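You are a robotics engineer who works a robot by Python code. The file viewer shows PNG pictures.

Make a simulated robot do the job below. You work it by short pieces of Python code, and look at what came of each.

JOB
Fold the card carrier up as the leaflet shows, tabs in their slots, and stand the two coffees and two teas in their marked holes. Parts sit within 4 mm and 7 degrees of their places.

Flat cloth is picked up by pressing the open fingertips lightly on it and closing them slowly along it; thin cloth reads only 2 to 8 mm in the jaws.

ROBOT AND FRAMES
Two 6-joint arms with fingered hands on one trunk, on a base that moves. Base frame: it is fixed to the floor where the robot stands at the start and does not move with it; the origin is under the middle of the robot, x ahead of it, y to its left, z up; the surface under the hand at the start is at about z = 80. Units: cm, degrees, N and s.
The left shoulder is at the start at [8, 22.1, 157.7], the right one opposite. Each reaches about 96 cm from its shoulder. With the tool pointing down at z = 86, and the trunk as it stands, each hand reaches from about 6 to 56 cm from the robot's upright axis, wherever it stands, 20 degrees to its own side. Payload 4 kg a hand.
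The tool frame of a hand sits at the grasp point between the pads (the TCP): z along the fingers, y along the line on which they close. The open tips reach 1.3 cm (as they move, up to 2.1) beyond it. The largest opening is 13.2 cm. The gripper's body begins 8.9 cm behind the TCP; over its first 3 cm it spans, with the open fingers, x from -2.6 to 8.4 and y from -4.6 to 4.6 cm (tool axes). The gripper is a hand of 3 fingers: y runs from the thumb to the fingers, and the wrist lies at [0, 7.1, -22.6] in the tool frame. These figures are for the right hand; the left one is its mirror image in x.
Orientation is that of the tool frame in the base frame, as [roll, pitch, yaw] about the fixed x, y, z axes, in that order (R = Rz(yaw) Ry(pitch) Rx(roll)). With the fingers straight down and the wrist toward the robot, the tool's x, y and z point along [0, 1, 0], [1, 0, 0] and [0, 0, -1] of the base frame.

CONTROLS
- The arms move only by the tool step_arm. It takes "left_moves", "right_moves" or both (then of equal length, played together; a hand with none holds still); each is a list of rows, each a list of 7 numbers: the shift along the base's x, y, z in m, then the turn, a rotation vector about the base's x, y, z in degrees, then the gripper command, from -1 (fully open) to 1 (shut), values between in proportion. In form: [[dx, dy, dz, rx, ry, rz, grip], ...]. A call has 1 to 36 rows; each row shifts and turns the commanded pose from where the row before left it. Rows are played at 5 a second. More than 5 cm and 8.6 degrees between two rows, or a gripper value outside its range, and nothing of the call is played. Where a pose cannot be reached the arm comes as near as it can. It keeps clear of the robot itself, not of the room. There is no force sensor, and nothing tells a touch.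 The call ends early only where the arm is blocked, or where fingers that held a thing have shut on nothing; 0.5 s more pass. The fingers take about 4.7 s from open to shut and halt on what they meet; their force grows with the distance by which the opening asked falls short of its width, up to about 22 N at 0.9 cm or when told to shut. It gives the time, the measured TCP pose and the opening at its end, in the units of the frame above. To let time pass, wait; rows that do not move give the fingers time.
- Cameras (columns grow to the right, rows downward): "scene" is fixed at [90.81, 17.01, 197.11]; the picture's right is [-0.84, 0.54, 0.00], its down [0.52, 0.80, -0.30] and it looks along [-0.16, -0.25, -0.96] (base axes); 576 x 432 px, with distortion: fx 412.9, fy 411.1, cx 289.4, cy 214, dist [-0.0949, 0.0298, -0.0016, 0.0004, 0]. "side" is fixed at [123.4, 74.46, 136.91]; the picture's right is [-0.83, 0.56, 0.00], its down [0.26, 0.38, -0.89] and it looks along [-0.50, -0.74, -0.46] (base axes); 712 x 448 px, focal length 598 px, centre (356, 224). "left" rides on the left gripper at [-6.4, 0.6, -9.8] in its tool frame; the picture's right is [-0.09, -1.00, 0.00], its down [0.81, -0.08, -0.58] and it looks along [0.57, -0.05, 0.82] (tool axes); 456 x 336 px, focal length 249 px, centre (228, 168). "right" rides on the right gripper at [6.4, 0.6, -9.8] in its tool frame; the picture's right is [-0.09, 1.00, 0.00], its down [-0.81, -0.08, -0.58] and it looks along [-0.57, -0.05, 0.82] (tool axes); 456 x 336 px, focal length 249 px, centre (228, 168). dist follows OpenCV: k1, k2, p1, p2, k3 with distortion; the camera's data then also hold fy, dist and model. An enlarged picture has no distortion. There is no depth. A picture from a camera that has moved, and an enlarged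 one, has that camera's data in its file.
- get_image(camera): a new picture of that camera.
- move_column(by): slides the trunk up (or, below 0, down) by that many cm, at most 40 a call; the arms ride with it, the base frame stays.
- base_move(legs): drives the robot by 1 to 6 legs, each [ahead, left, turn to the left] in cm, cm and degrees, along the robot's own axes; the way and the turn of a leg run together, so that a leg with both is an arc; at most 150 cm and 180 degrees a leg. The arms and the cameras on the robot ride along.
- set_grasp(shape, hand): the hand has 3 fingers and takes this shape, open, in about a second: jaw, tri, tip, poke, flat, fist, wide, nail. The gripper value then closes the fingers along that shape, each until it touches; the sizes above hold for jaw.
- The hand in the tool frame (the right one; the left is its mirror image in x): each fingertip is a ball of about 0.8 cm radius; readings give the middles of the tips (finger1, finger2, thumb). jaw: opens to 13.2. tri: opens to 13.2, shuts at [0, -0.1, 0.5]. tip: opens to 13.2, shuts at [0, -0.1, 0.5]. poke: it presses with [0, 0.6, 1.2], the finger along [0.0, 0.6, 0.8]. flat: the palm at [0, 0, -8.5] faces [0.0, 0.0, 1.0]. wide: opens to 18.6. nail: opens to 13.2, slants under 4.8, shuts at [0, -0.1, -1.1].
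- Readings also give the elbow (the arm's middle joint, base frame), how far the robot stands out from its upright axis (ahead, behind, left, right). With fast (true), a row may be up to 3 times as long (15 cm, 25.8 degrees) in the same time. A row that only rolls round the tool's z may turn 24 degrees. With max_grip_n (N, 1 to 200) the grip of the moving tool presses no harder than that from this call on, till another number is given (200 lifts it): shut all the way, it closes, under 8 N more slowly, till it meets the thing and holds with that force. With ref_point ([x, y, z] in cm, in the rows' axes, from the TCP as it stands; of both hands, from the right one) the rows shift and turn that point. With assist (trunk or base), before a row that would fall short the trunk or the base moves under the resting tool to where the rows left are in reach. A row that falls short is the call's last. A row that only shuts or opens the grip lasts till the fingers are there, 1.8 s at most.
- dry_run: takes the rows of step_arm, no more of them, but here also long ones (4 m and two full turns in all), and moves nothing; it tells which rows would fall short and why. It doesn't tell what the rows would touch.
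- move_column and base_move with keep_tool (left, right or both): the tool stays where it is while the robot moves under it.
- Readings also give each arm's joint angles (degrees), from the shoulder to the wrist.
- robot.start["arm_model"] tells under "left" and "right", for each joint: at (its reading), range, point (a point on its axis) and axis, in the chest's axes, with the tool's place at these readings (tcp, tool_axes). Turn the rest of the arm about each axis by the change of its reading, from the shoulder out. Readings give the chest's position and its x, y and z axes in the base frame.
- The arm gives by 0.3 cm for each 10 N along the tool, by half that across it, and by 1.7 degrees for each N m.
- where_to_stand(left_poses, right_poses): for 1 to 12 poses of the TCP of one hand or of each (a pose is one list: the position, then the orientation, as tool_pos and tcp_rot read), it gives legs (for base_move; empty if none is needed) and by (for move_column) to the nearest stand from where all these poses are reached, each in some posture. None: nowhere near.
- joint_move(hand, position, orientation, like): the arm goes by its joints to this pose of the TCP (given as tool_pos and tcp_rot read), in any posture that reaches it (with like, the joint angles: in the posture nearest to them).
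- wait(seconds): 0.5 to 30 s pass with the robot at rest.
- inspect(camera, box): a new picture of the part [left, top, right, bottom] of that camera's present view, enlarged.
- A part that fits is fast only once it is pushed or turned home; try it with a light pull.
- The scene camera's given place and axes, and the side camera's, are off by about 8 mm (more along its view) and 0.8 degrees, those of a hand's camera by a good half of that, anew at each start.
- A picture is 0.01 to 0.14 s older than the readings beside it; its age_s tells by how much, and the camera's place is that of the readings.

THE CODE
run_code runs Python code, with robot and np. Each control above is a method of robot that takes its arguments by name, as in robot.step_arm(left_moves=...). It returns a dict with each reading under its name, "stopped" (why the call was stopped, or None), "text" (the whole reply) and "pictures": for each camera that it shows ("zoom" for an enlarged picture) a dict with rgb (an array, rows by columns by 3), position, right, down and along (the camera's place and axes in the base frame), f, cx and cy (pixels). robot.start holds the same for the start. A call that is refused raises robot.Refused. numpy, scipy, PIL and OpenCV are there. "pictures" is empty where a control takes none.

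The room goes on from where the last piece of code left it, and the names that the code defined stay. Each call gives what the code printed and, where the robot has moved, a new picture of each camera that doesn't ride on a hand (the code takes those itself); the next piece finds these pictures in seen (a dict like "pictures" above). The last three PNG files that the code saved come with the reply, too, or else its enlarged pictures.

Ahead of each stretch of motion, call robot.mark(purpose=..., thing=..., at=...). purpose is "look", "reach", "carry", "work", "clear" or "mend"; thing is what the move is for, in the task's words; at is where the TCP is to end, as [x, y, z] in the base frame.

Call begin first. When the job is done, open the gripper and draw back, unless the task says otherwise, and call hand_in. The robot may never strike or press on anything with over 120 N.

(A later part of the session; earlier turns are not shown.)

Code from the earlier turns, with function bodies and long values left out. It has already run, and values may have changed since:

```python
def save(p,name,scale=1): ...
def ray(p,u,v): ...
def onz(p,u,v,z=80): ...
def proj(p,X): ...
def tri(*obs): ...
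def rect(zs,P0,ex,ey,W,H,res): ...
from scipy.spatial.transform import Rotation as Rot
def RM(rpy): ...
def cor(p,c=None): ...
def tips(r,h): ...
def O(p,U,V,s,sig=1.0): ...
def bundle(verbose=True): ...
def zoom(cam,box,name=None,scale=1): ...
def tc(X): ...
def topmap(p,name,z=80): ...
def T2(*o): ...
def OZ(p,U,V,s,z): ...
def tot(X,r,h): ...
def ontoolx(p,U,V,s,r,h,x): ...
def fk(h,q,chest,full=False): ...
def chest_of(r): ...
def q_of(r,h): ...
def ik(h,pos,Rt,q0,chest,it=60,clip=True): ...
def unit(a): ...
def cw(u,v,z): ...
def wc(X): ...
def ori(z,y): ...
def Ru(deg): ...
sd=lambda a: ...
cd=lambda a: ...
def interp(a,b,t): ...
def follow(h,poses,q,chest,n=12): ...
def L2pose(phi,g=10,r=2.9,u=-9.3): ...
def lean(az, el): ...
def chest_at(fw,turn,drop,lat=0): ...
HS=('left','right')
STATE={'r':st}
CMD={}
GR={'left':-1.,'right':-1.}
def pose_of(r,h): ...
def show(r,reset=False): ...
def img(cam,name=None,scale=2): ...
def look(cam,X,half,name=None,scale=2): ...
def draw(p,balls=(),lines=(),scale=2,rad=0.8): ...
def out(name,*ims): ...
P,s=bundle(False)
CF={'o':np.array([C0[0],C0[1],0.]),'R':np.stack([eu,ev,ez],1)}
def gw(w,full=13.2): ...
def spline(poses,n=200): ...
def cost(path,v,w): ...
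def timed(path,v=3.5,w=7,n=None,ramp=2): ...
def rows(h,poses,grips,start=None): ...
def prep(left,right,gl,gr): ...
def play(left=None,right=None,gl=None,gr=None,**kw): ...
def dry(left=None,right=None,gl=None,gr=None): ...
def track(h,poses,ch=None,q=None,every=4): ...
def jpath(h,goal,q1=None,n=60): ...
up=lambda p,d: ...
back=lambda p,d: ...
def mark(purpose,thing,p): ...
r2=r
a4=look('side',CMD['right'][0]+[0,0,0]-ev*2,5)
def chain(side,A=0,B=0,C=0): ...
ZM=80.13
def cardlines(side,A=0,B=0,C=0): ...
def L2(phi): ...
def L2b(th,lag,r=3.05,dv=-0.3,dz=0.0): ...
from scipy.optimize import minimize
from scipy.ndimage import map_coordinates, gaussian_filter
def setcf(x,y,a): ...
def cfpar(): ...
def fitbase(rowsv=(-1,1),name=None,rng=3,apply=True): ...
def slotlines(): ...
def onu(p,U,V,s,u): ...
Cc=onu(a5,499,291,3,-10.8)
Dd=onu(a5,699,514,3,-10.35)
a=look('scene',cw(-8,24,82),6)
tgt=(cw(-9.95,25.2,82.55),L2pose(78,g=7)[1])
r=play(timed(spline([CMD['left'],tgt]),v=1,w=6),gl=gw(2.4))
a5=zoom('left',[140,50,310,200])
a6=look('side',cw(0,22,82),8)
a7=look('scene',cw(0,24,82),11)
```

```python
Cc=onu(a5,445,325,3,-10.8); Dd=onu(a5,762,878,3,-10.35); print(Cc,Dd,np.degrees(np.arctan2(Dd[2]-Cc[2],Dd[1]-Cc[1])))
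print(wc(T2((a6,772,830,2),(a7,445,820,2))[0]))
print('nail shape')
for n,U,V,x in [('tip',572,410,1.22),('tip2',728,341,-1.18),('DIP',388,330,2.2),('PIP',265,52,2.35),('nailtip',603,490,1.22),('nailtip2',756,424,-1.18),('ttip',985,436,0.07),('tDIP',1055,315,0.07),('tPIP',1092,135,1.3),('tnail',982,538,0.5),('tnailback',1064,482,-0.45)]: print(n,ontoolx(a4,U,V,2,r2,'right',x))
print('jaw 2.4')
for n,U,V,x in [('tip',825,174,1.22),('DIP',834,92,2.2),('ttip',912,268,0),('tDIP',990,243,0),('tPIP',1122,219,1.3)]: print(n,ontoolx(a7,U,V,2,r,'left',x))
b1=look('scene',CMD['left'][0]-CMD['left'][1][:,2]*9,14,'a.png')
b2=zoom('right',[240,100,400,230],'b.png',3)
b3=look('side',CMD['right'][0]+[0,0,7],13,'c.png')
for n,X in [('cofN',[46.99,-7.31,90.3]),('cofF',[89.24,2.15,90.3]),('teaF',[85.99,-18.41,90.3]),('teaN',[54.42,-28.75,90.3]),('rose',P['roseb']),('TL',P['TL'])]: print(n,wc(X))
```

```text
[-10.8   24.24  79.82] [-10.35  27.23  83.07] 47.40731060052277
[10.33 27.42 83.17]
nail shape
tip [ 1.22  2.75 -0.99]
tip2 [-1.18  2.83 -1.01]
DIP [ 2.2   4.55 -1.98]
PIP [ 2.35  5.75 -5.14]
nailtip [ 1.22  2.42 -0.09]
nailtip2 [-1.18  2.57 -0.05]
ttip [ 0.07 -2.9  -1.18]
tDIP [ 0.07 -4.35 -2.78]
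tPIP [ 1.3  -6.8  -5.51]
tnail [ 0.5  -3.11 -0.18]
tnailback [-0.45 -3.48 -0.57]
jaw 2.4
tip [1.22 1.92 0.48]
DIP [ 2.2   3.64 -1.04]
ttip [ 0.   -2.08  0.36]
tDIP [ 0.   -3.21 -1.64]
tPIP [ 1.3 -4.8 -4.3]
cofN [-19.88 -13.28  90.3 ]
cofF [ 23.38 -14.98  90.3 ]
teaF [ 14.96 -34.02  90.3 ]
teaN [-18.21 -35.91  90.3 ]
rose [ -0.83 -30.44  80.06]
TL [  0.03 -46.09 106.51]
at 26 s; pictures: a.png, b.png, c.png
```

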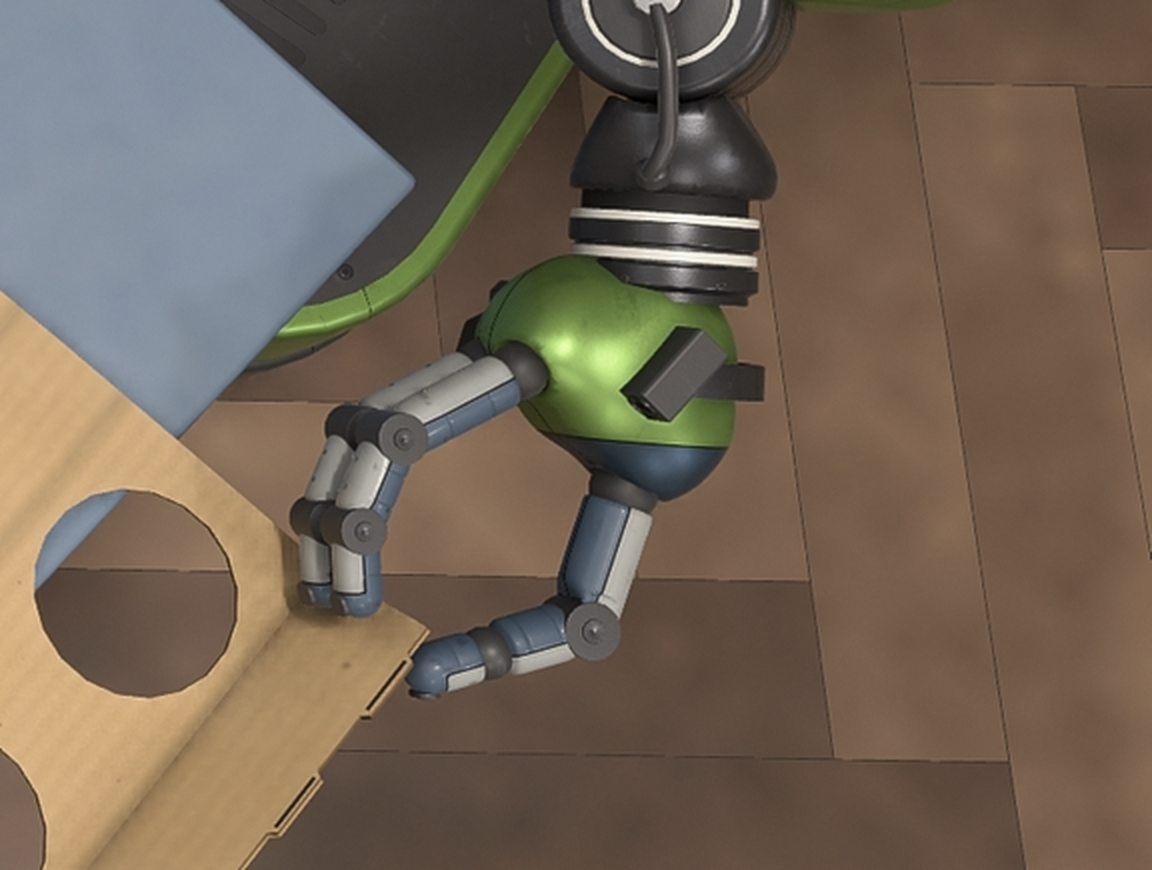

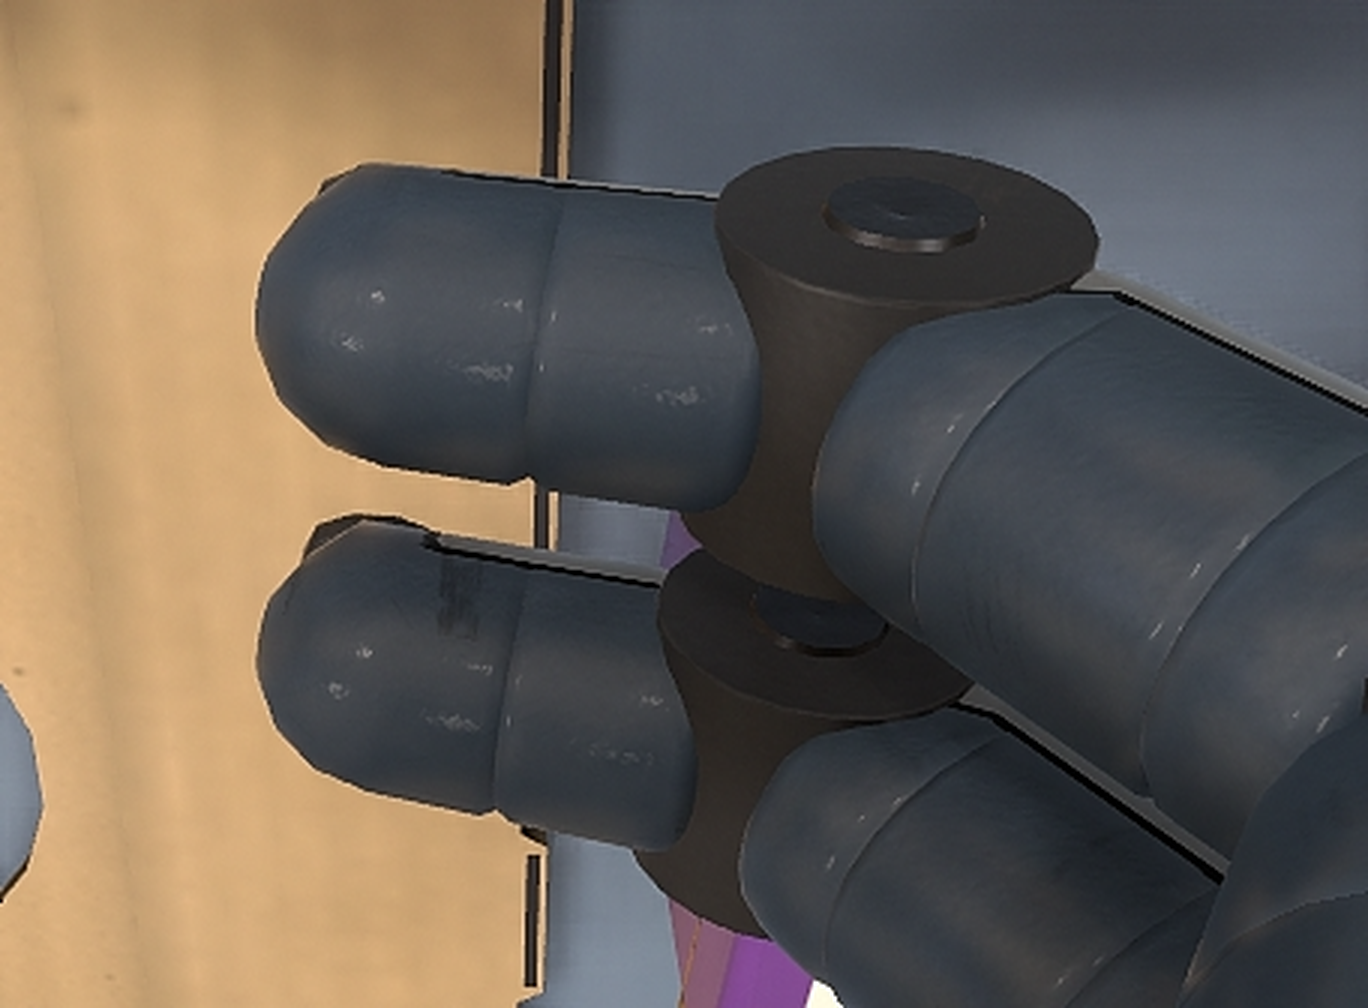

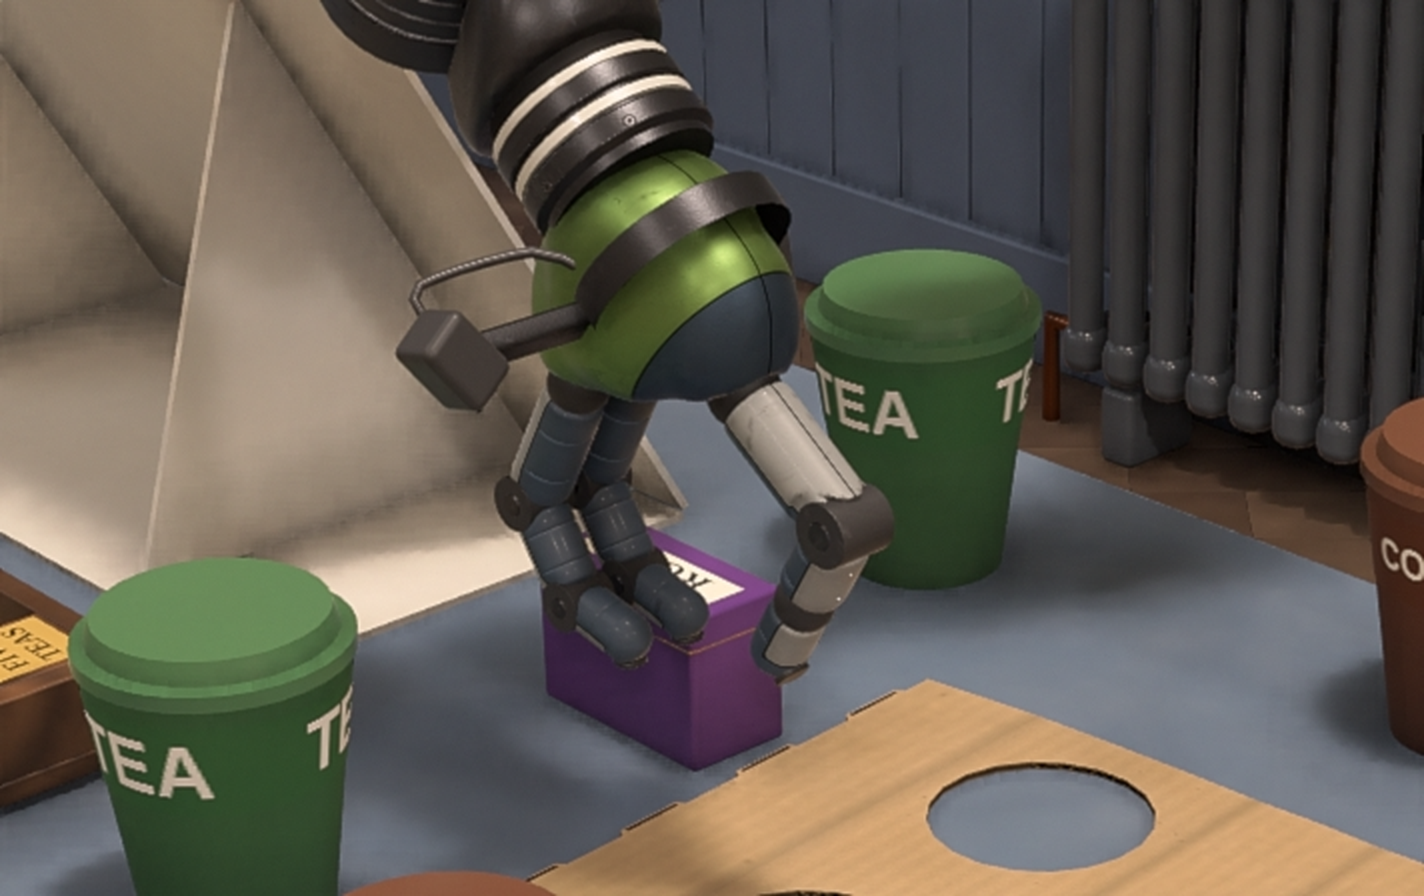

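```python
def handballs(h,shape,w):
    m=1 if h=='right' else -1; t=np.clip(w/13.2,0,1); B=[]
    def seg(a,b,ra,rb,n=3):
        for s in np.linspace(0,1,n+1): B.append(list(np.array(a)*(1-s)+np.array(b)*s)+[ra*(1-s)+rb*s])
    y=w/2+.8
    if shape=='nail': F=[(y,-1.02),(y+1.8,-1.98),(y+3.0,-5.14),(2.6,-9.3)]; T=[(-y-.1,-1.2),(-y-1.6,-2.8),(-y-4,-5.5),(-3.1,-9)]
    else:
        I=lambda a,b,c:np.interp(y,[.8,2,7.4],[a,b,c])
        F=[(y,.48),(I(2.6,3.6,7.2)+.5*np.sin(np.pi*t),I(-.9,-1.05,-1.8)),(I(4.3,4.9,6.1)+.6*np.sin(np.pi*t),I(-3.9,-4.2,-5)),(2.6,-9.3)]
        T=[(-y-.1,.38),(-I(2.1,3.2,6.9)-.3*np.sin(np.pi*t),I(-1.5,-1.6,-1.7)),(-I(4,4.8,5.7)-.6*np.sin(np.pi*t),I(-4.1,-4.3,-5)),(-3.1,-9)]
    for x in (1.2,-1.2):
        for i,(ra,rb) in enumerate([(.8,.95),(.95,1.15),(1.15,1.2)]): seg((x,*F[i]),(x,*F[i+1]),ra,rb)
    for i,(ra,rb) in enumerate([(.85,.9),(.9,1.25),(1.25,1.2)]): seg((0,*T[i]),(0,*T[i+1]),ra,rb)
    seg((0,-1.8,-11.6),(0,1.8,-11.6),2.9,2.9); seg((0,-.3,-13.5),(0,7.1,-22.6),3.4,4.3); B.append([0,7.1,-22.6,5.2])
    seg((m*3,.6,-11.5),(m*6,.6,-10.9),.8,.8); B.append([m*7,.6,-10.7,1.6]); seg((-m*3.2,-1.2,-10.6),(-m*3.2,-1.2,-12.8),1,1)
    return np.array(B)
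def balls(h,pose,shape='jaw',w=0,q=None,ch=None):
    B=handballs(h,shape,w); B[:,:3]=pose[0]+B[:,:3]@pose[1].T
    if q is not None:
        pts=fk(h,q,ch or chest_of(STATE['r']),True)[2]
        B=np.vstack([B]+[[*(pts[4]+(pts[2]-pts[4])*s),4.5] for s in np.linspace(.15,1,7)])
    return B
CUPS={'cofN':np.array([46.99,-7.31]),'cofF':np.array([89.24,2.15]),'teaF':np.array([85.99,-18.41]),'teaN':np.array([54.42,-28.75])}
BOXES={'rose':((68.65,-23.1),9.3,(1.9,3.9),85.45),'sencha':((75.75,22.9),15,(3.1,3.9),85.45),'assam':((85.6,20.5),10,(3.1,4.9),85.5),'earl':((98.3,-16.3),16,(2.8,6.2),85.5),'tray':((93.5,-38.5),9.5,(8.2,10.5),84)}
def clear(B,skip=()):
    o={}
    for n,c in CUPS.items():
        rho=np.linalg.norm(B[:,:2]-c,axis=1); prof=np.array([[2.7+1.3*s,80+9.2*s] for s in np.linspace(0,1,15)]+[[4.15,89.6]]+[[x,90.35] for x in np.linspace(0,3.6,8)])
        o[n]=(np.sqrt((rho[:,None]-prof[:,0])**2+(B[:,2:3]-prof[:,1])**2).min(1)-B[:,3]).min()
    for n,(c,a,hw,zt) in BOXES.items():
        L=(B[:,:2]-c)@np.array([[cd(a),-sd(a)],[sd(a),cd(a)]]); d=np.c_[np.maximum(np.abs(L)-hw,0),np.maximum(B[:,2]-zt,0)]; o[n]=(np.linalg.norm(d,axis=1)-B[:,3]).min()
    e1=P['TR']-P['TL']; e2=P['lb3']-P['TL']; X=B[:,:3]-P['TL']; N=np.outer(np.clip(X@e1/(e1@e1),0,1),e1)+np.outer(np.clip(X@e2/(e2@e2),0,1),e2)
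    o['leaflet']=(np.linalg.norm(X-N,axis=1)-B[:,3]).min()
    return {k:v for k,v in o.items() if k not in skip}
def wingdist(B,side,A,Bn,C):
    c=chain(side,A,Bn,C); L=wc(B[:,:3]); p=np.c_[side*L[:,1],L[:,2]-ZM]; du=np.maximum(np.abs(L[:,0])-10.8,0); ds=[]
    for a,b in zip(c[:-1],c[1:]):
        t=np.clip((p-a)@(b-a)/((b-a)@(b-a)),0,1); ds.append(np.hypot(np.linalg.norm(p-a-t[:,None]*(b-a),axis=1),du)-B[:,3]-.13)
    return np.min(ds,0)
def gap(B1,B2): return (np.linalg.norm(B1[:,None,:3]-B2[None,:,:3],axis=2)-B1[:,None,3]-B2[None,:,3]).min()
def check(left=None,right=None,sl=('jaw',0),sr=('jaw',0),ch=None,wings=(),every=3,ql=None,qr=None,skip=()):
    PP,_,n=prep(left or [CMD['left']],right or [CMD['right']],0,0); ch=ch or chest_of(STATE['r'])
    q={'left':q_of(STATE['r'],'left') if ql is None else ql,'right':q_of(STATE['r'],'right') if qr is None else qr}; mq=0
    for i in range(n):
        BB={}; s=''
        for h,sh in (('left',sl),('right',sr)):
            q0=q[h]; q[h],e=ik(h,*PP[h][i],q[h],ch); w=sh[1] if np.isscalar(sh[1]) else sh[1][min(i,len(sh[1])-1)]
            if i: mq=max(mq,np.abs(q[h]-q0).max())
            BB[h]=balls(h,PP[h][i],sh[0],w,q[h],ch)
            if (left if h=='left' else right):
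                c=clear(BB[h],skip); k=min(c,key=c.get)
                s+=f"{h[0]} {wc(PP[h][i][0]).round(1)} q{q[h].round(0).astype(int)} e{e:.1f} {k} {c[k]:.1f} low {(BB[h][:,2]-BB[h][:,3]).min():.1f} "+''.join(f"w{wg[0]} {wingdist(BB[h],*wg).min():.1f} " for wg in wings)+'| '
        if i%every==0 or i==n-1: print(i,s,'gap %.1f'%gap(BB['left'],BB['right']))
    print('max dq',round(mq)); return q
def at_tip(X,R,tip): return (X-R@np.array(tip,float),R)
def holdL(u,v,dz=0,az=-50,el=35):
    R=ori(lean(az,el),[-sd(az),cd(az),0]); return at_tip(cw(u,v,80.26+.8+dz),R,[1.2,.8,.5])
NB=[0,2.75,-1.03]
def nailR(s,z,ln=15,u=2.9): return at_tip(cw(u,-s,z),Ru(ln)@ori([0,0,-1],[0,-1,0]),NB)
ch=chest_of(r); ch5=(ch[0]-[0,0,5],ch[1])
seqR=[nailR(30.1,80.85),nailR(29.3,80.85)]+[nailR(24.3+4.7*cd(t)+.5,80.85+4.7*sd(t)) for t in (30,60,90,110)]
check([holdL(0,-18.3)],seqR,sr=('nail',3.9),ch=ch5,every=1,ql=[-30,30,40,40,-60,30])
check([holdL(0,-12)],[nailR(20,91),nailR(15,92),nailR(11,90.2)],sr=('nail',3.9),ch=ch5,every=1,ql=[-30,30,40,40,-60,30],wings=[(-1,0,90,85)])
```

```text
0 l [ -0.4 -19.   82.3] q[-39  29  43  70 -57  18] e0.0 cofN 4.8 low 80.3 | r [  2.9 -27.2  80.6] q[  32   31   48   49 -105   65] e0.0 teaF 0.7 low 80.0 |  gap 3.1
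1 l [ -0.4 -19.   82.3] q[-39  29  43  70 -57  18] e0.0 cofN 4.8 low 80.3 | r [  2.9 -26.4  80.6] q[  31   30   49   49 -105   66] e0.0 teaF 1.1 low 80.0 |  gap 2.6
2 l [ -0.4 -19.   82.3] q[-39  29  43  70 -57  18] e0.0 cofN 4.8 low 80.3 | r [  2.9 -25.9  82.9] q[  30   29   56   51 -108   71] e0.0 rose 1.5 low 82.4 |  gap 3.3
3 l [ -0.4 -19.   82.3] q[-39  29  43  70 -57  18] e0.0 cofN 4.8 low 80.3 | r [  2.9 -24.2  84.6] q[  29   27   63   52 -109   75] e0.0 rose 1.6 low 84.1 |  gap 3.1
4 l [ -0.4 -19.   82.3] q[-39  29  43  70 -57  18] e0.0 cofN 4.8 low 80.3 | r [  2.9 -21.9  85.3] q[  26   25   67   53 -108   78] e0.0 rose 3.0 low 84.7 |  gap 2.4
5 l [ -0.4 -19.   82.3] q[-39  29  43  70 -57  18] e0.0 cofN 4.8 low 80.3 | r [  2.9 -20.3  85. ] q[  25   24   68   54 -107   79] e0.0 rose 3.9 low 84.5 |  gap 1.4
max dq 7
0 l [ -0.4 -12.7  82.3] q[-33  21  55  68 -64  21] e0.0 cofN 6.7 low 80.3 w-1 0.0 | r [  2.9 -17.1  90.7] q[  21   22   80   57 -110   90] e0.0 rose 9.7 low 90.2 w-1 2.4 |  gap 4.7
1 l [ -0.4 -12.7  82.3] q[-33  21  55  68 -64  21] e0.0 cofN 6.7 low 80.3 w-1 0.0 | r [  2.9 -12.1  91.7] q[  16   20   84   57 -107   96] e0.0 cofN 13.3 low 91.2 w-1 1.9 |  gap 3.5
2 l [ -0.4 -12.7  82.3] q[-33  21  55  68 -64  21] e0.0 cofN 6.7 low 80.3 w-1 0.0 | r [ 2.9 -8.1 89.9] q[  12   19   83   56 -102   96] e0.0 cofN 12.6 low 89.4 w-1 -0.2 |  gap 3.5
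max dq 5
at 26 s; pictures: none, as the robot has not moved
```

```python
def nailR(s,z,ln=12,u=2.7): return at_tip(cw(u,-s,z),Ru(ln)@ori([0,0,-1],[0,-1,0]),NB)
Lg=up(holdL(-0.3,-18.3),6.5); Rg=up(nailR(30.2,80.87),5.8)
c0=CMD['left']
w1=(cw(-12.8,26.2,84.0),interp(c0,(c0[0],ori(lean(-15,20),[0,-1,.4])),.35)[1])
w2=(cw(-13,20,90),ori(lean(-20,22),[0,-1,1.2]))
w3=(cw(-7,0,91.5),ori(lean(-38,33),[.6,.7,1.2]))
pl=timed(spline([c0,w1,w2,w3,Lg]),v=3.5,w=7.5); pr=timed(spline([CMD['right'],Rg]),v=1,w=3)
pr=[CMD['right']]*(len(pl)-len(pr))+pr
check(pl,pr,sl=('jaw',2.4),sr=('nail',3.9),wings=[(1,0,-2,49)],every=2); dry(pl,pr)
```

```text
0 l [-11.1  26.4  83. ] q[-31 -19  77 -90 -59  33] e0.0 sencha 25.3 low 76.4 w1 0.2 | r [  3.6 -24.8  87.3] q[  28   26   62   48 -103   75] e0.0 rose 3.2 low 87.0 w1 31.3 |  gap 40.9
2 l [-12.9  25.6  85.5] q[-27 -26  94 -75 -49  17] e0.0 sencha 26.6 low 80.5 w1 1.1 | r [  3.6 -24.8  87.3] q[  28   26   62   48 -103   75] e0.0 rose 3.2 low 87.0 w1 31.3 |  gap 40.1
4 l [-13.   23.2  88.2] q[-25 -29 105 -50 -46  -1] e0.0 sencha 26.1 low 85.0 w1 3.8 | r [  3.6 -24.8  87.3] q[  28   26   62   48 -103   75] e0.0 rose 3.2 low 87.0 w1 31.3 |  gap 38.4
6 l [-13.  20.  90.] q[-25 -28 112 -29 -54 -12] e0.0 sencha 25.4 low 86.6 w1 6.6 | r [  3.6 -24.8  87.3] q[  28   26   62   48 -103   75] e0.0 rose 3.2 low 87.0 w1 31.3 |  gap 36.5
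8 l [-12.6  16.5  90.6] q[-25 -24 114 -14 -64 -14] e0.0 cofN 23.0 low 86.9 w1 7.8 | r [  3.6 -24.8  87.3] q[  28   26   62   48 -103   75] e0.0 rose 3.2 low 87.0 w1 31.3 |  gap 34.7
10 l [-11.6  12.9  91. ] q[-26 -19 113  -1 -72 -11] e0.0 cofN 19.8 low 87.3 w1 7.9 | r [  3.6 -24.8  87.3] q[  28   26   62   48 -103   75] e0.0 rose 3.2 low 87.0 w1 31.3 |  gap 31.7
12 l [-10.2   9.1  91.2] q[-26 -14 110  10 -78  -4] e0.0 cofN 17.2 low 87.8 w1 8.2 | r [  3.6 -24.8  87.3] q[  28   26   62   48 -103   75] e0.0 rose 3.2 low 87.0 w1 31.3 |  gap 27.8
14 l [-8.7  4.9 91.4] q[-27  -8 105  21 -80   5] e0.0 cofN 15.0 low 88.5 w1 9.8 | r [  3.6 -24.8  87.3] q[  28   26   62   48 -103   75] e0.0 rose 3.2 low 87.0 w1 31.3 |  gap 23.5
16 l [-7.  -0.1 91.5] q[-30  -1  98  31 -80  15] e0.0 cofN 10.0 low 89.1 w1 13.4 | r [  3.6 -24.8  87.3] q[  28   26   62   48 -103   75] e0.0 rose 3.2 low 87.0 w1 31.3 |  gap 18.5
18 l [-5.  -6.2 91.1] q[-33   6  87  42 -75  23] e0.0 cofN 5.8 low 89.1 w1 15.8 | r [  3.6 -24.8  87.3] q[  28   26   62   48 -103   75] e0.0 rose 3.2 low 87.0 w1 31.3 |  gap 12.5
20 l [ -2.9 -12.6  90.1] q[-36  15  71  53 -67  27] e0.0 cofN 5.3 low 88.5 w1 19.3 | r [  3.3 -25.6  86.9] q[  29   27   59   48 -104   73] e0.0 rose 2.7 low 86.6 w1 32.0 |  gap 6.9
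22 l [ -1.1 -18.   89. ] q[-39  24  54  65 -60  24] e0.0 cofN 6.4 low 87.1 w1 19.0 | r [  2.8 -27.   86.4] q[  30   29   55   47 -105   69] e0.0 rose 1.9 low 86.0 w1 33.3 |  gap 3.4
23 l [ -0.7 -19.   88.8] q[-39  27  49  68 -58  23] e0.0 cofN 6.6 low 86.8 w1 18.9 | r [  2.7 -27.3  86.2] q[  31   29   54   47 -105   68] e0.0 rose 1.7 low 85.9 w1 33.5 |  gap 2.8
max dq 13
24 rows: every row is in reach
left fingertips at the last pose, as now bent (base frame): [[69.1, -6.9, 89.5], [67.9, -6.2, 87.6], [66.0, -9.7, 88.7]]
right fingertips at the last pose, as now bent (base frame): [[74.3, -17.5, 86.6], [72.0, -18.2, 86.6], [71.7, -12.5, 87.9]]
at 26 s; pictures: scene, side
```

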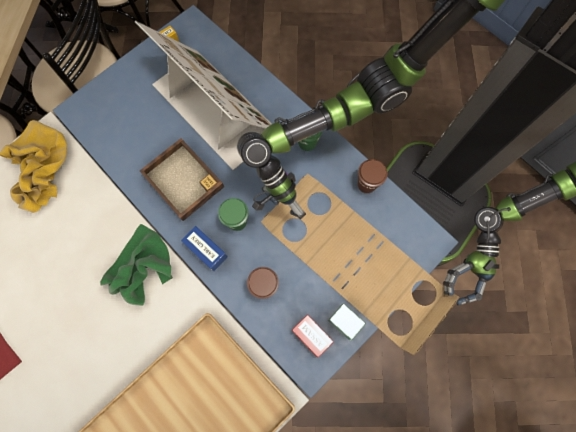

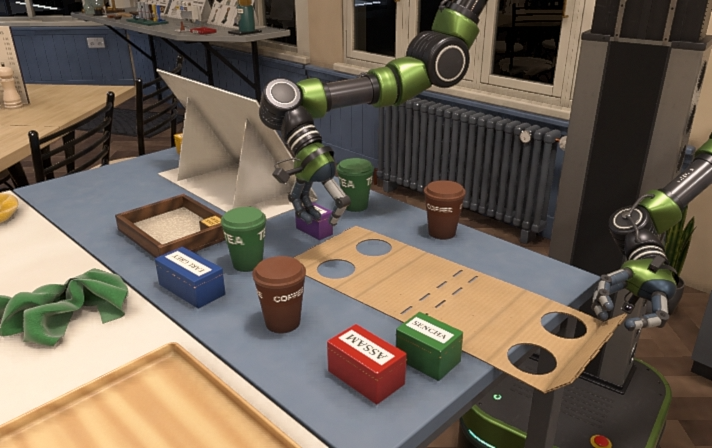

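```python
w0=(c0[0]-CF['R'][:,0]*1.7+[0,0,.15],interp(c0,w1,.3)[1])
pl=timed(spline([c0,w0,w1,w2,w3,Lg]),v=3.5,w=7.5); pr=timed(spline([CMD['right'],Rg]),v=1,w=3)
pr=[CMD['right']]*(len(pl)-len(pr))+pr
mark('reach','card carrier, right hole panel and end flap',holdL(-0.3,-18.3))
r=play(pl,pr,gl=[GR['left']]*5+[1])
r=robot.move_column(by=-5)
for h in HS: CMD[h]=up(CMD[h],-5)
show(r); fitbase(rng=1,apply=False)
print([wc(t) for t in tips(r,'left')],[wc(t) for t in tips(r,'right')])
a=look('side',cw(2,-24,82),6); out('a.png',draw(a,list(tips(r,'right'))+list(tips(r,'left')),cardlines(-1)))
a=img('right'); out('b.png',draw(a,list(tips(r,'right'))+list(tips(r,'left')),cardlines(-1),3))
a=img('left'); out('c.png',draw(a,list(tips(r,'right'))+list(tips(r,'left')),cardlines(-1),3))
```

```text
t 31.0 stopped None chest [6.94, 2.3, 145.7] robot [6.77, 2.47, 19.8]
left uvz [ -0.42 -18.67  88.73] err [ 0.32  0.36 -0.1 ] rot [ 0.42  0.43 -0.05] w 0.0 q [-38.9  25.7  51.   67.  -59.   24.5] tips [[-1.19, 0.51, 0.43], [1.21, 0.5, 0.43], [0.0, -0.26, 0.34]]
right uvz [  2.67 -27.3   86.09] err [-0.03 -0.01 -0.14] rot [-0.1   0.1   0.03] w 3.93 q [  30.7   27.7   56.3   47.4 -106.    68.6] tips [[1.22, 2.73, -1.01], [-1.18, 2.76, -1.05], [0.07, -2.85, -1.23]]
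t 32.4 stopped None chest [7.0, 2.29, 140.81] robot [6.77, 2.47, 19.8]
left uvz [ -0.53 -18.72  83.71] err [ 0.2   0.31 -0.12] rot [ 0.42  0.43 -0.05] w 0.0 q [-38.9  25.8  50.8  67.  -59.   24.3] tips [[-1.19, 0.51, 0.43], [1.21, 0.5, 0.43], [0.0, -0.26, 0.34]]
right uvz [  2.58 -27.27  81.13] err [-0.12  0.03 -0.1 ] rot [-0.2   0.1   0.03] w 3.93 q [  30.8   27.7   56.3   47.4 -106.    68.6] tips [[1.22, 2.73, -1.01], [-1.18, 2.76, -1.05], [0.07, -2.85, -1.23]]
base [62.8  10.63 14.87] change [ 0. -0.  0.] score -0.83
[array([  0.53, -19.19,  84.43]), array([ -0.38, -18.13,  82.48]), array([ -0.55, -19.1 ,  83.51])] [array([  3.8 , -30.14,  81.56]), array([  1.4 , -30.18,  81.6 ]), array([  2.65, -24.73,  82.92])]
at 32 s; pictures: scene, side, a.png, b.png, c.png
```

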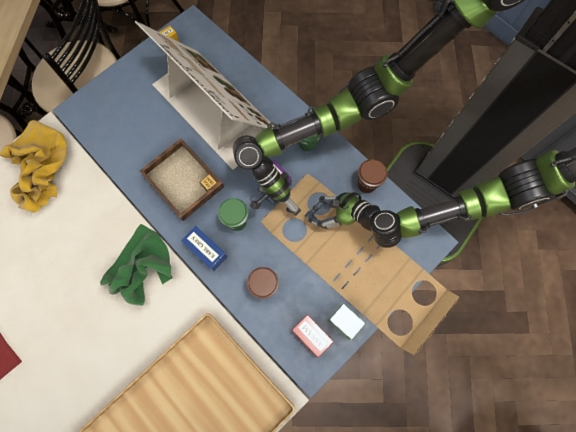

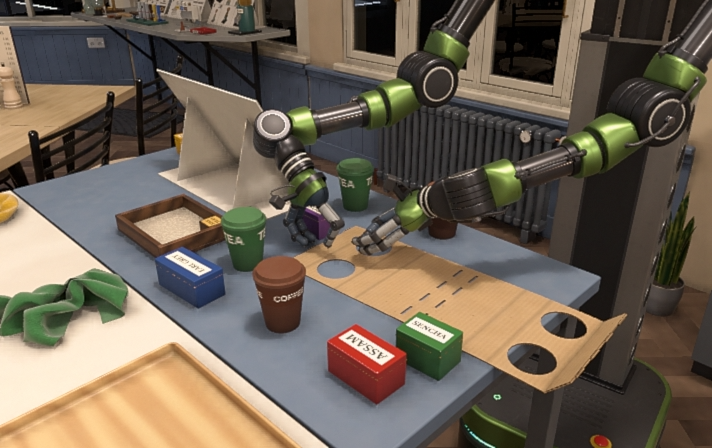

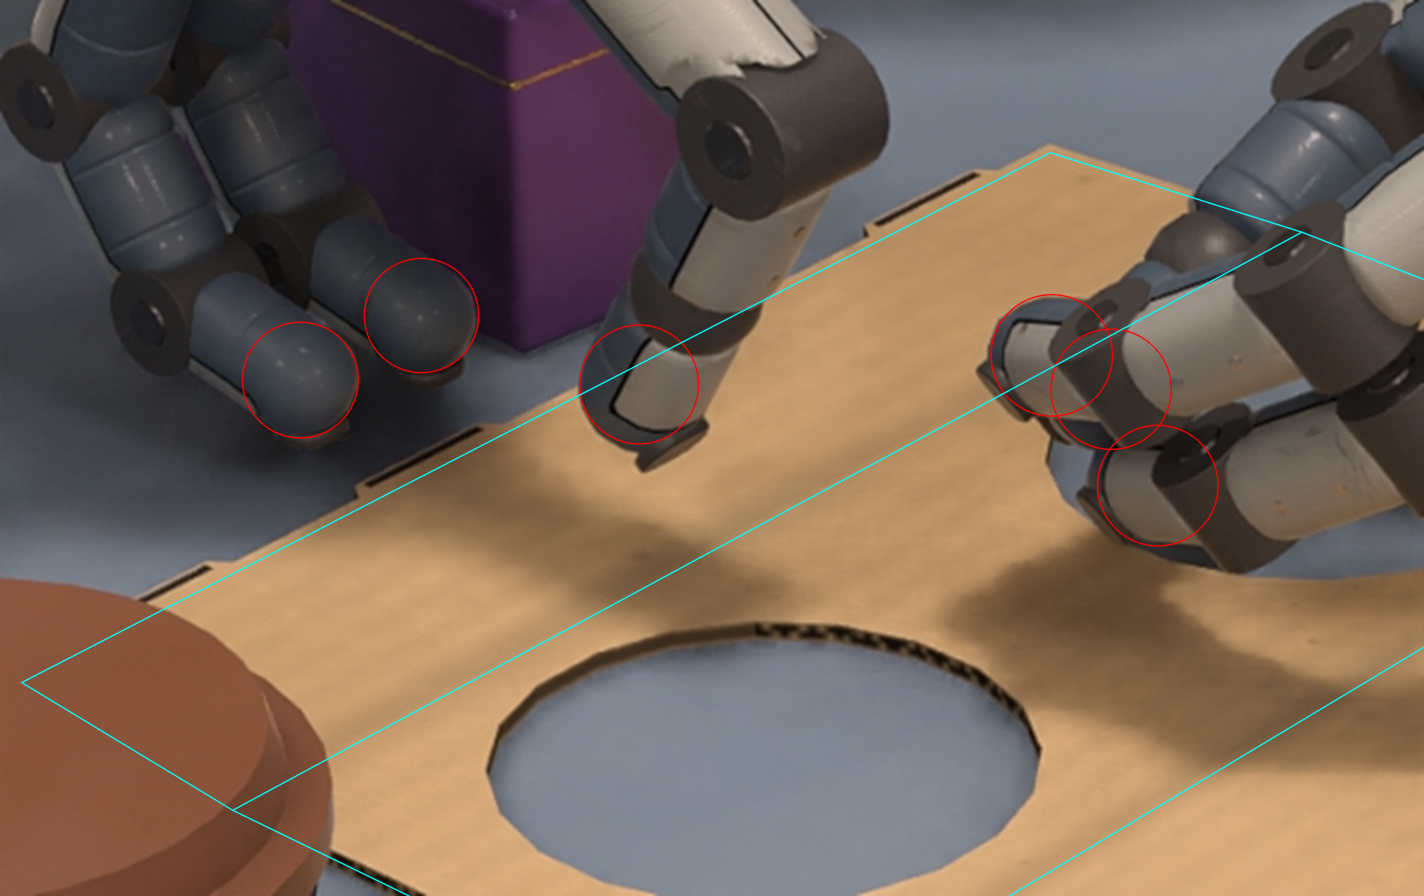

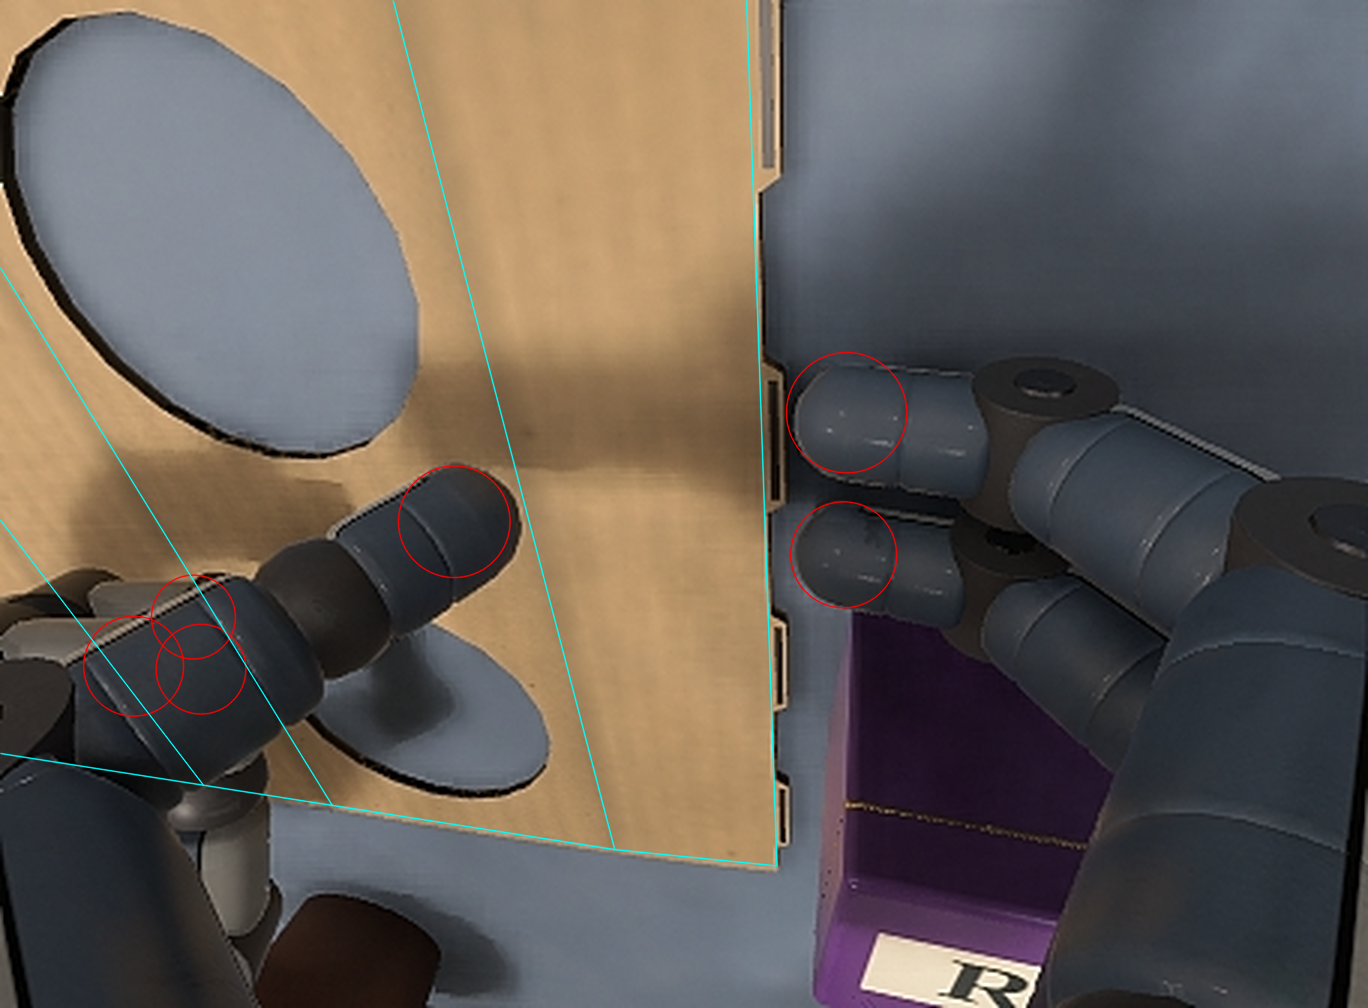

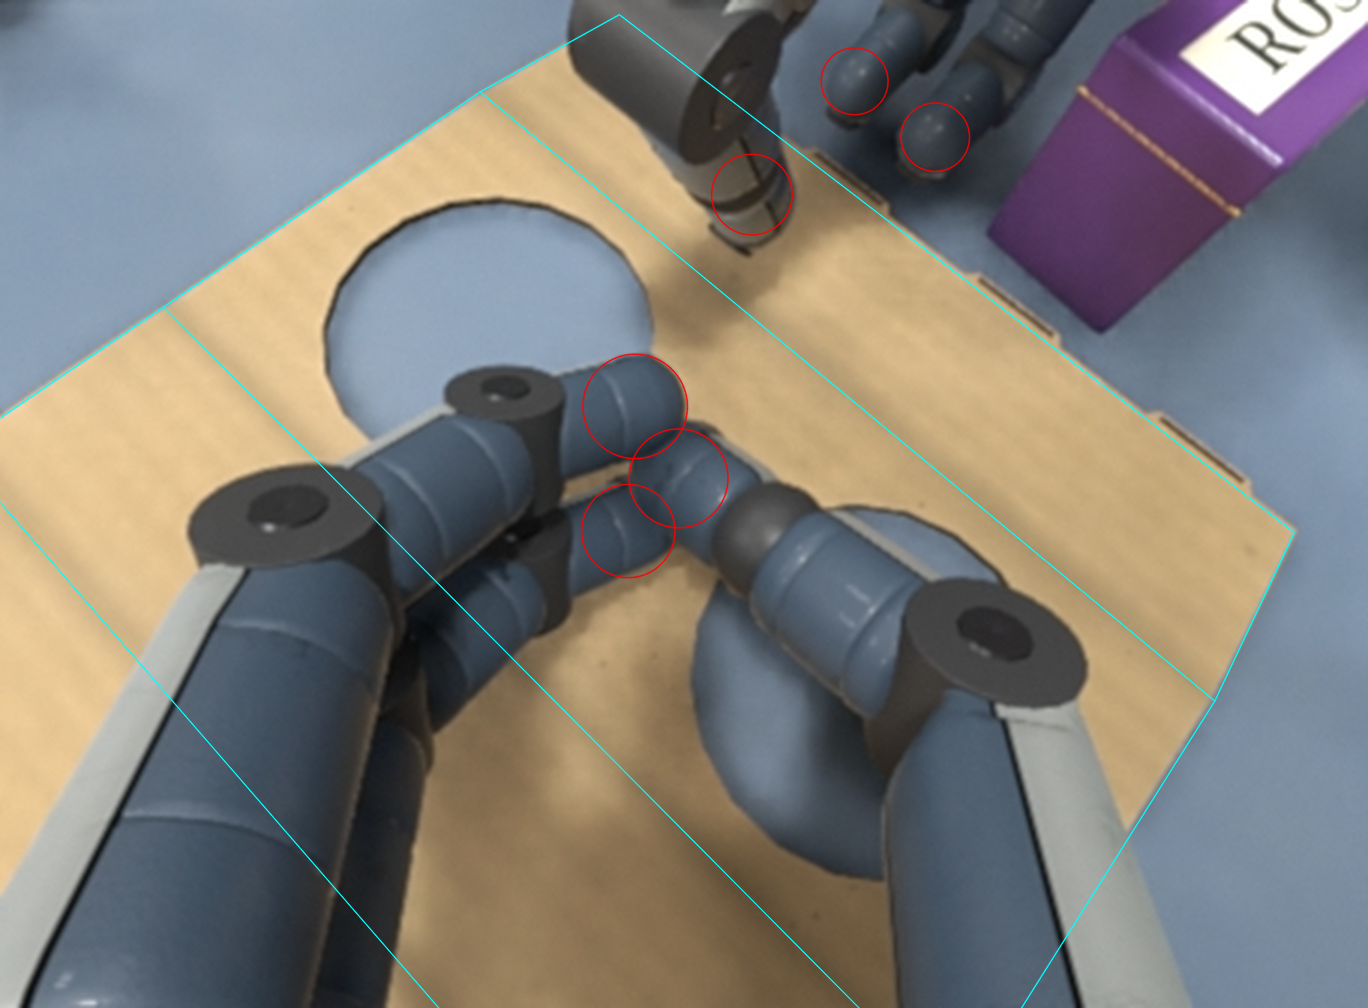

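```python
def sh(p,u=0,v=0,z=0): return (p[0]+CF['R']@np.array([u,v,z],float),p[1])
def line(h,tgt,v=1,w=5,ramp=1,n=None): return timed([interp(CMD[h],tgt,t) for t in np.linspace(0,1,30)],v=v,w=w,ramp=ramp,n=n)
def tp(h): print(h,[wc(t) for t in tips(STATE['r'],h)])
tl_=sh(CMD['left'],0.2,0,-2.15); tr_=sh(CMD['right'],0,0,-0.88)
mark('work','card carrier, right end flap',tr_)
r=play(line('left',tl_,n=4),line('right',tr_,n=4)); tp('left'); tp('right')
a=look('side',cw(2.6,-29,81),2.6); out('a.png',draw(a,list(tips(r,'right'))))
a=look('side',cw(0,-17,82),3.5); out('b.png',draw(a,list(tips(r,'left'))))
```

```text
t 34.8 stopped None chest [6.78, 2.45, 140.71] robot [6.77, 2.47, 19.8]
left uvz [ -0.17 -18.86  82.31] err [0.37 0.17 0.63] rot [-0.01 -0.3  -0.04] w 0.0 q [-38.7  28.2  43.8  70.1 -57.2  18.5] tips [[-1.19, 0.51, 0.43], [1.17, 0.32, 0.19], [0.03, -0.45, 0.26]]
right uvz [  2.71 -27.21  80.38] err [0.01 0.09 0.03] rot [-0.2   0.   -0.07] w 4.07 q [  30.7   28.5   53.4   46.9 -104.5   67.1] tips [[1.16, 2.71, -1.14], [-1.17, 2.77, -1.1], [0.07, -2.85, -1.23]]
left [array([  0.89, -19.33,  83.04]), array([ -0.25, -18.26,  81.24]), array([ -0.38, -19.3 ,  82.14])]
right [array([  3.87, -30.09,  80.94]), array([  1.54, -30.14,  80.89]), array([  2.78, -24.67,  82.17])]
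at 35 s; pictures: scene, side, a.png, b.png
```

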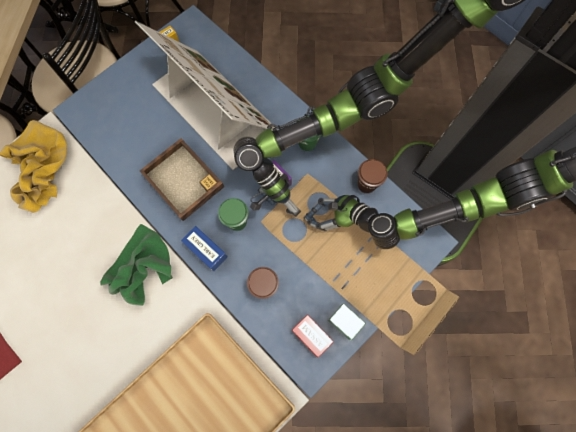

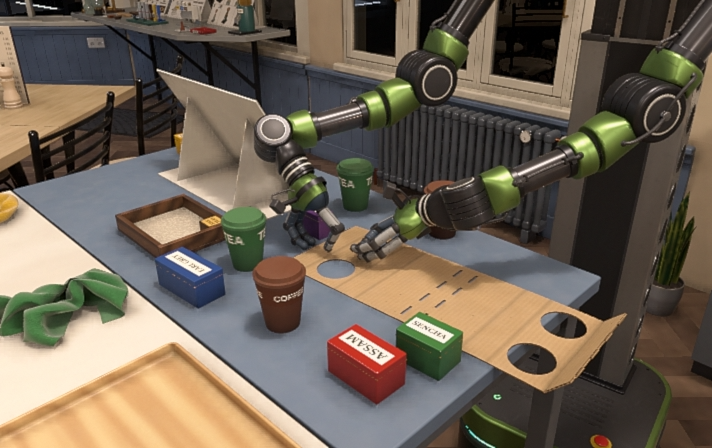

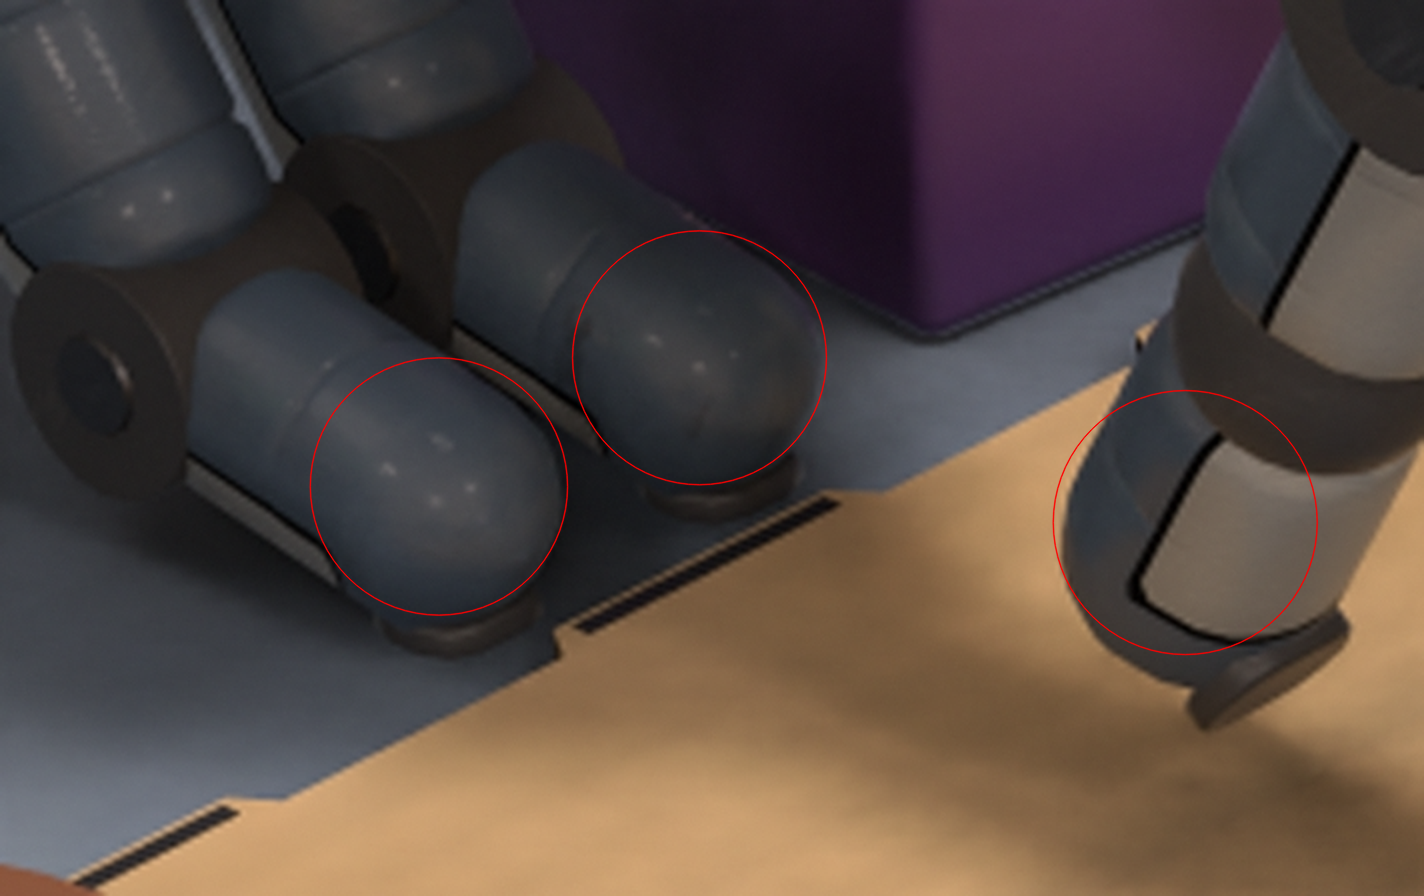

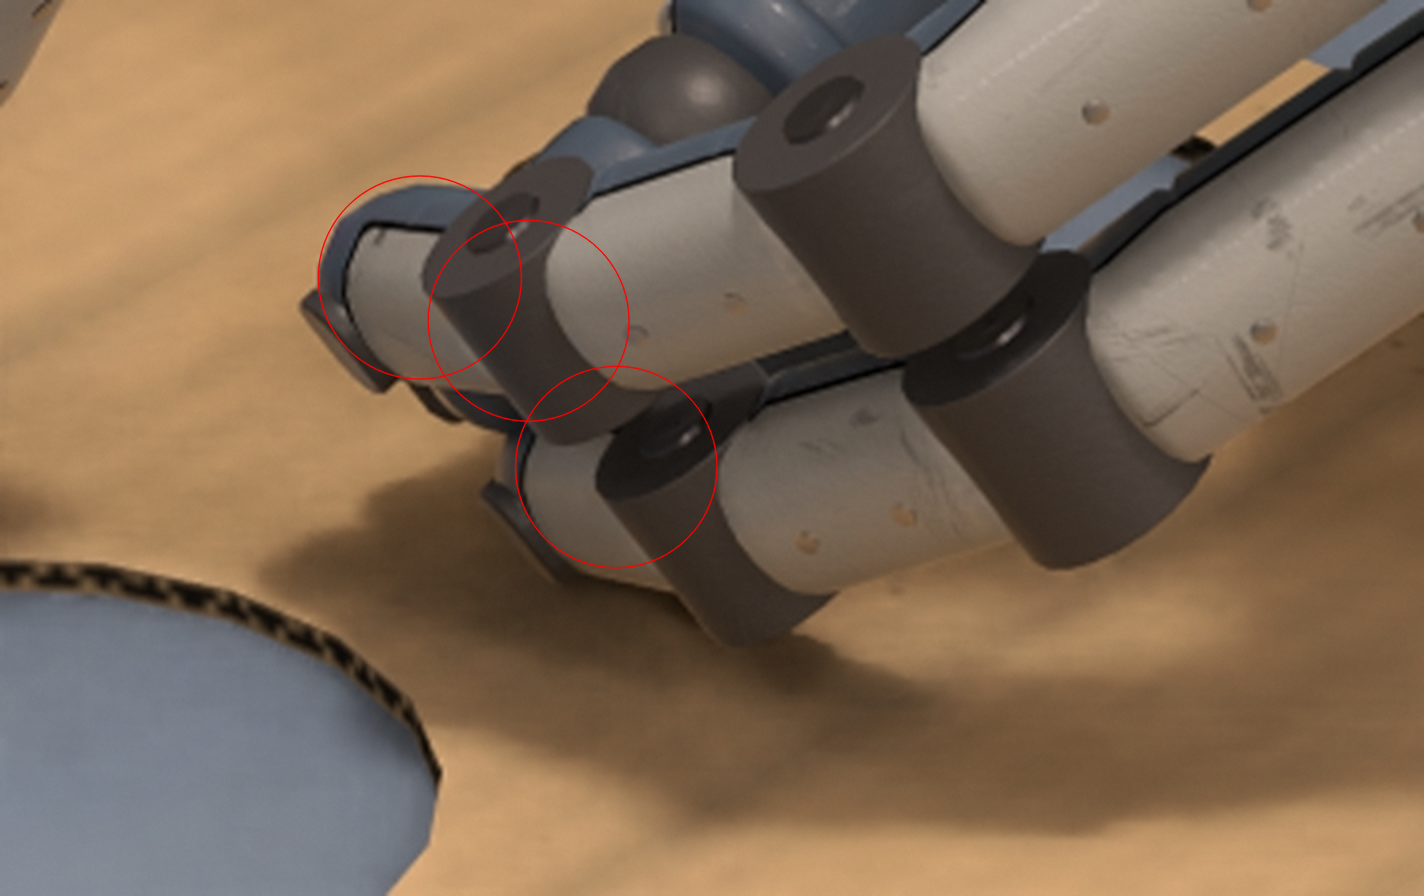

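```python
N0=CMD['right']   # ball middle commanded at s=30.2, z=80.79
def nb(s,z,ln=12): return nailR(s,z,ln)
r=play(right=line('right',nb(29.25,80.79),n=4)); tp('right')
a=look('side',cw(2.6,-29,81),2.6); out('a.png',draw(a,list(tips(r,'right')),cardlines(-1)))
a=look('left',cw(2.6,-29,80.5),3,'b.png',3)
fitbase(rng=1,apply=False)
```

```text
t 36.3 stopped None chest [6.78, 2.31, 140.67] robot [6.78, 2.47, 19.8]
left uvz [ -0.15 -18.89  82.29] err [0.38 0.13 0.61] rot [ 0.07 -0.24  0.06] w 0.0 q [-38.6  28.2  43.8  70.1 -57.3  18.5] tips [[-1.19, 0.51, 0.43], [1.17, 0.32, 0.19], [0.03, -0.38, 0.26]]
right uvz [  2.72 -26.47  80.44] err [ 0.02 -0.12  0.09] rot [-0.3   0.   -0.07] w 4.15 q [  29.9   27.7   55.1   47.2 -104.4   68.2] tips [[1.21, 2.99, -0.97], [-1.06, 3.0, -1.02], [0.07, -2.85, -1.23]]
right [array([  3.93, -29.59,  80.78]), array([  1.66, -29.61,  80.83]), array([  2.79, -23.92,  82.22])]
base [62.8  10.6  14.93] change [ 0.   -0.03  0.06] score -0.78
at 36 s; pictures: scene, side, a.png, b.png
```

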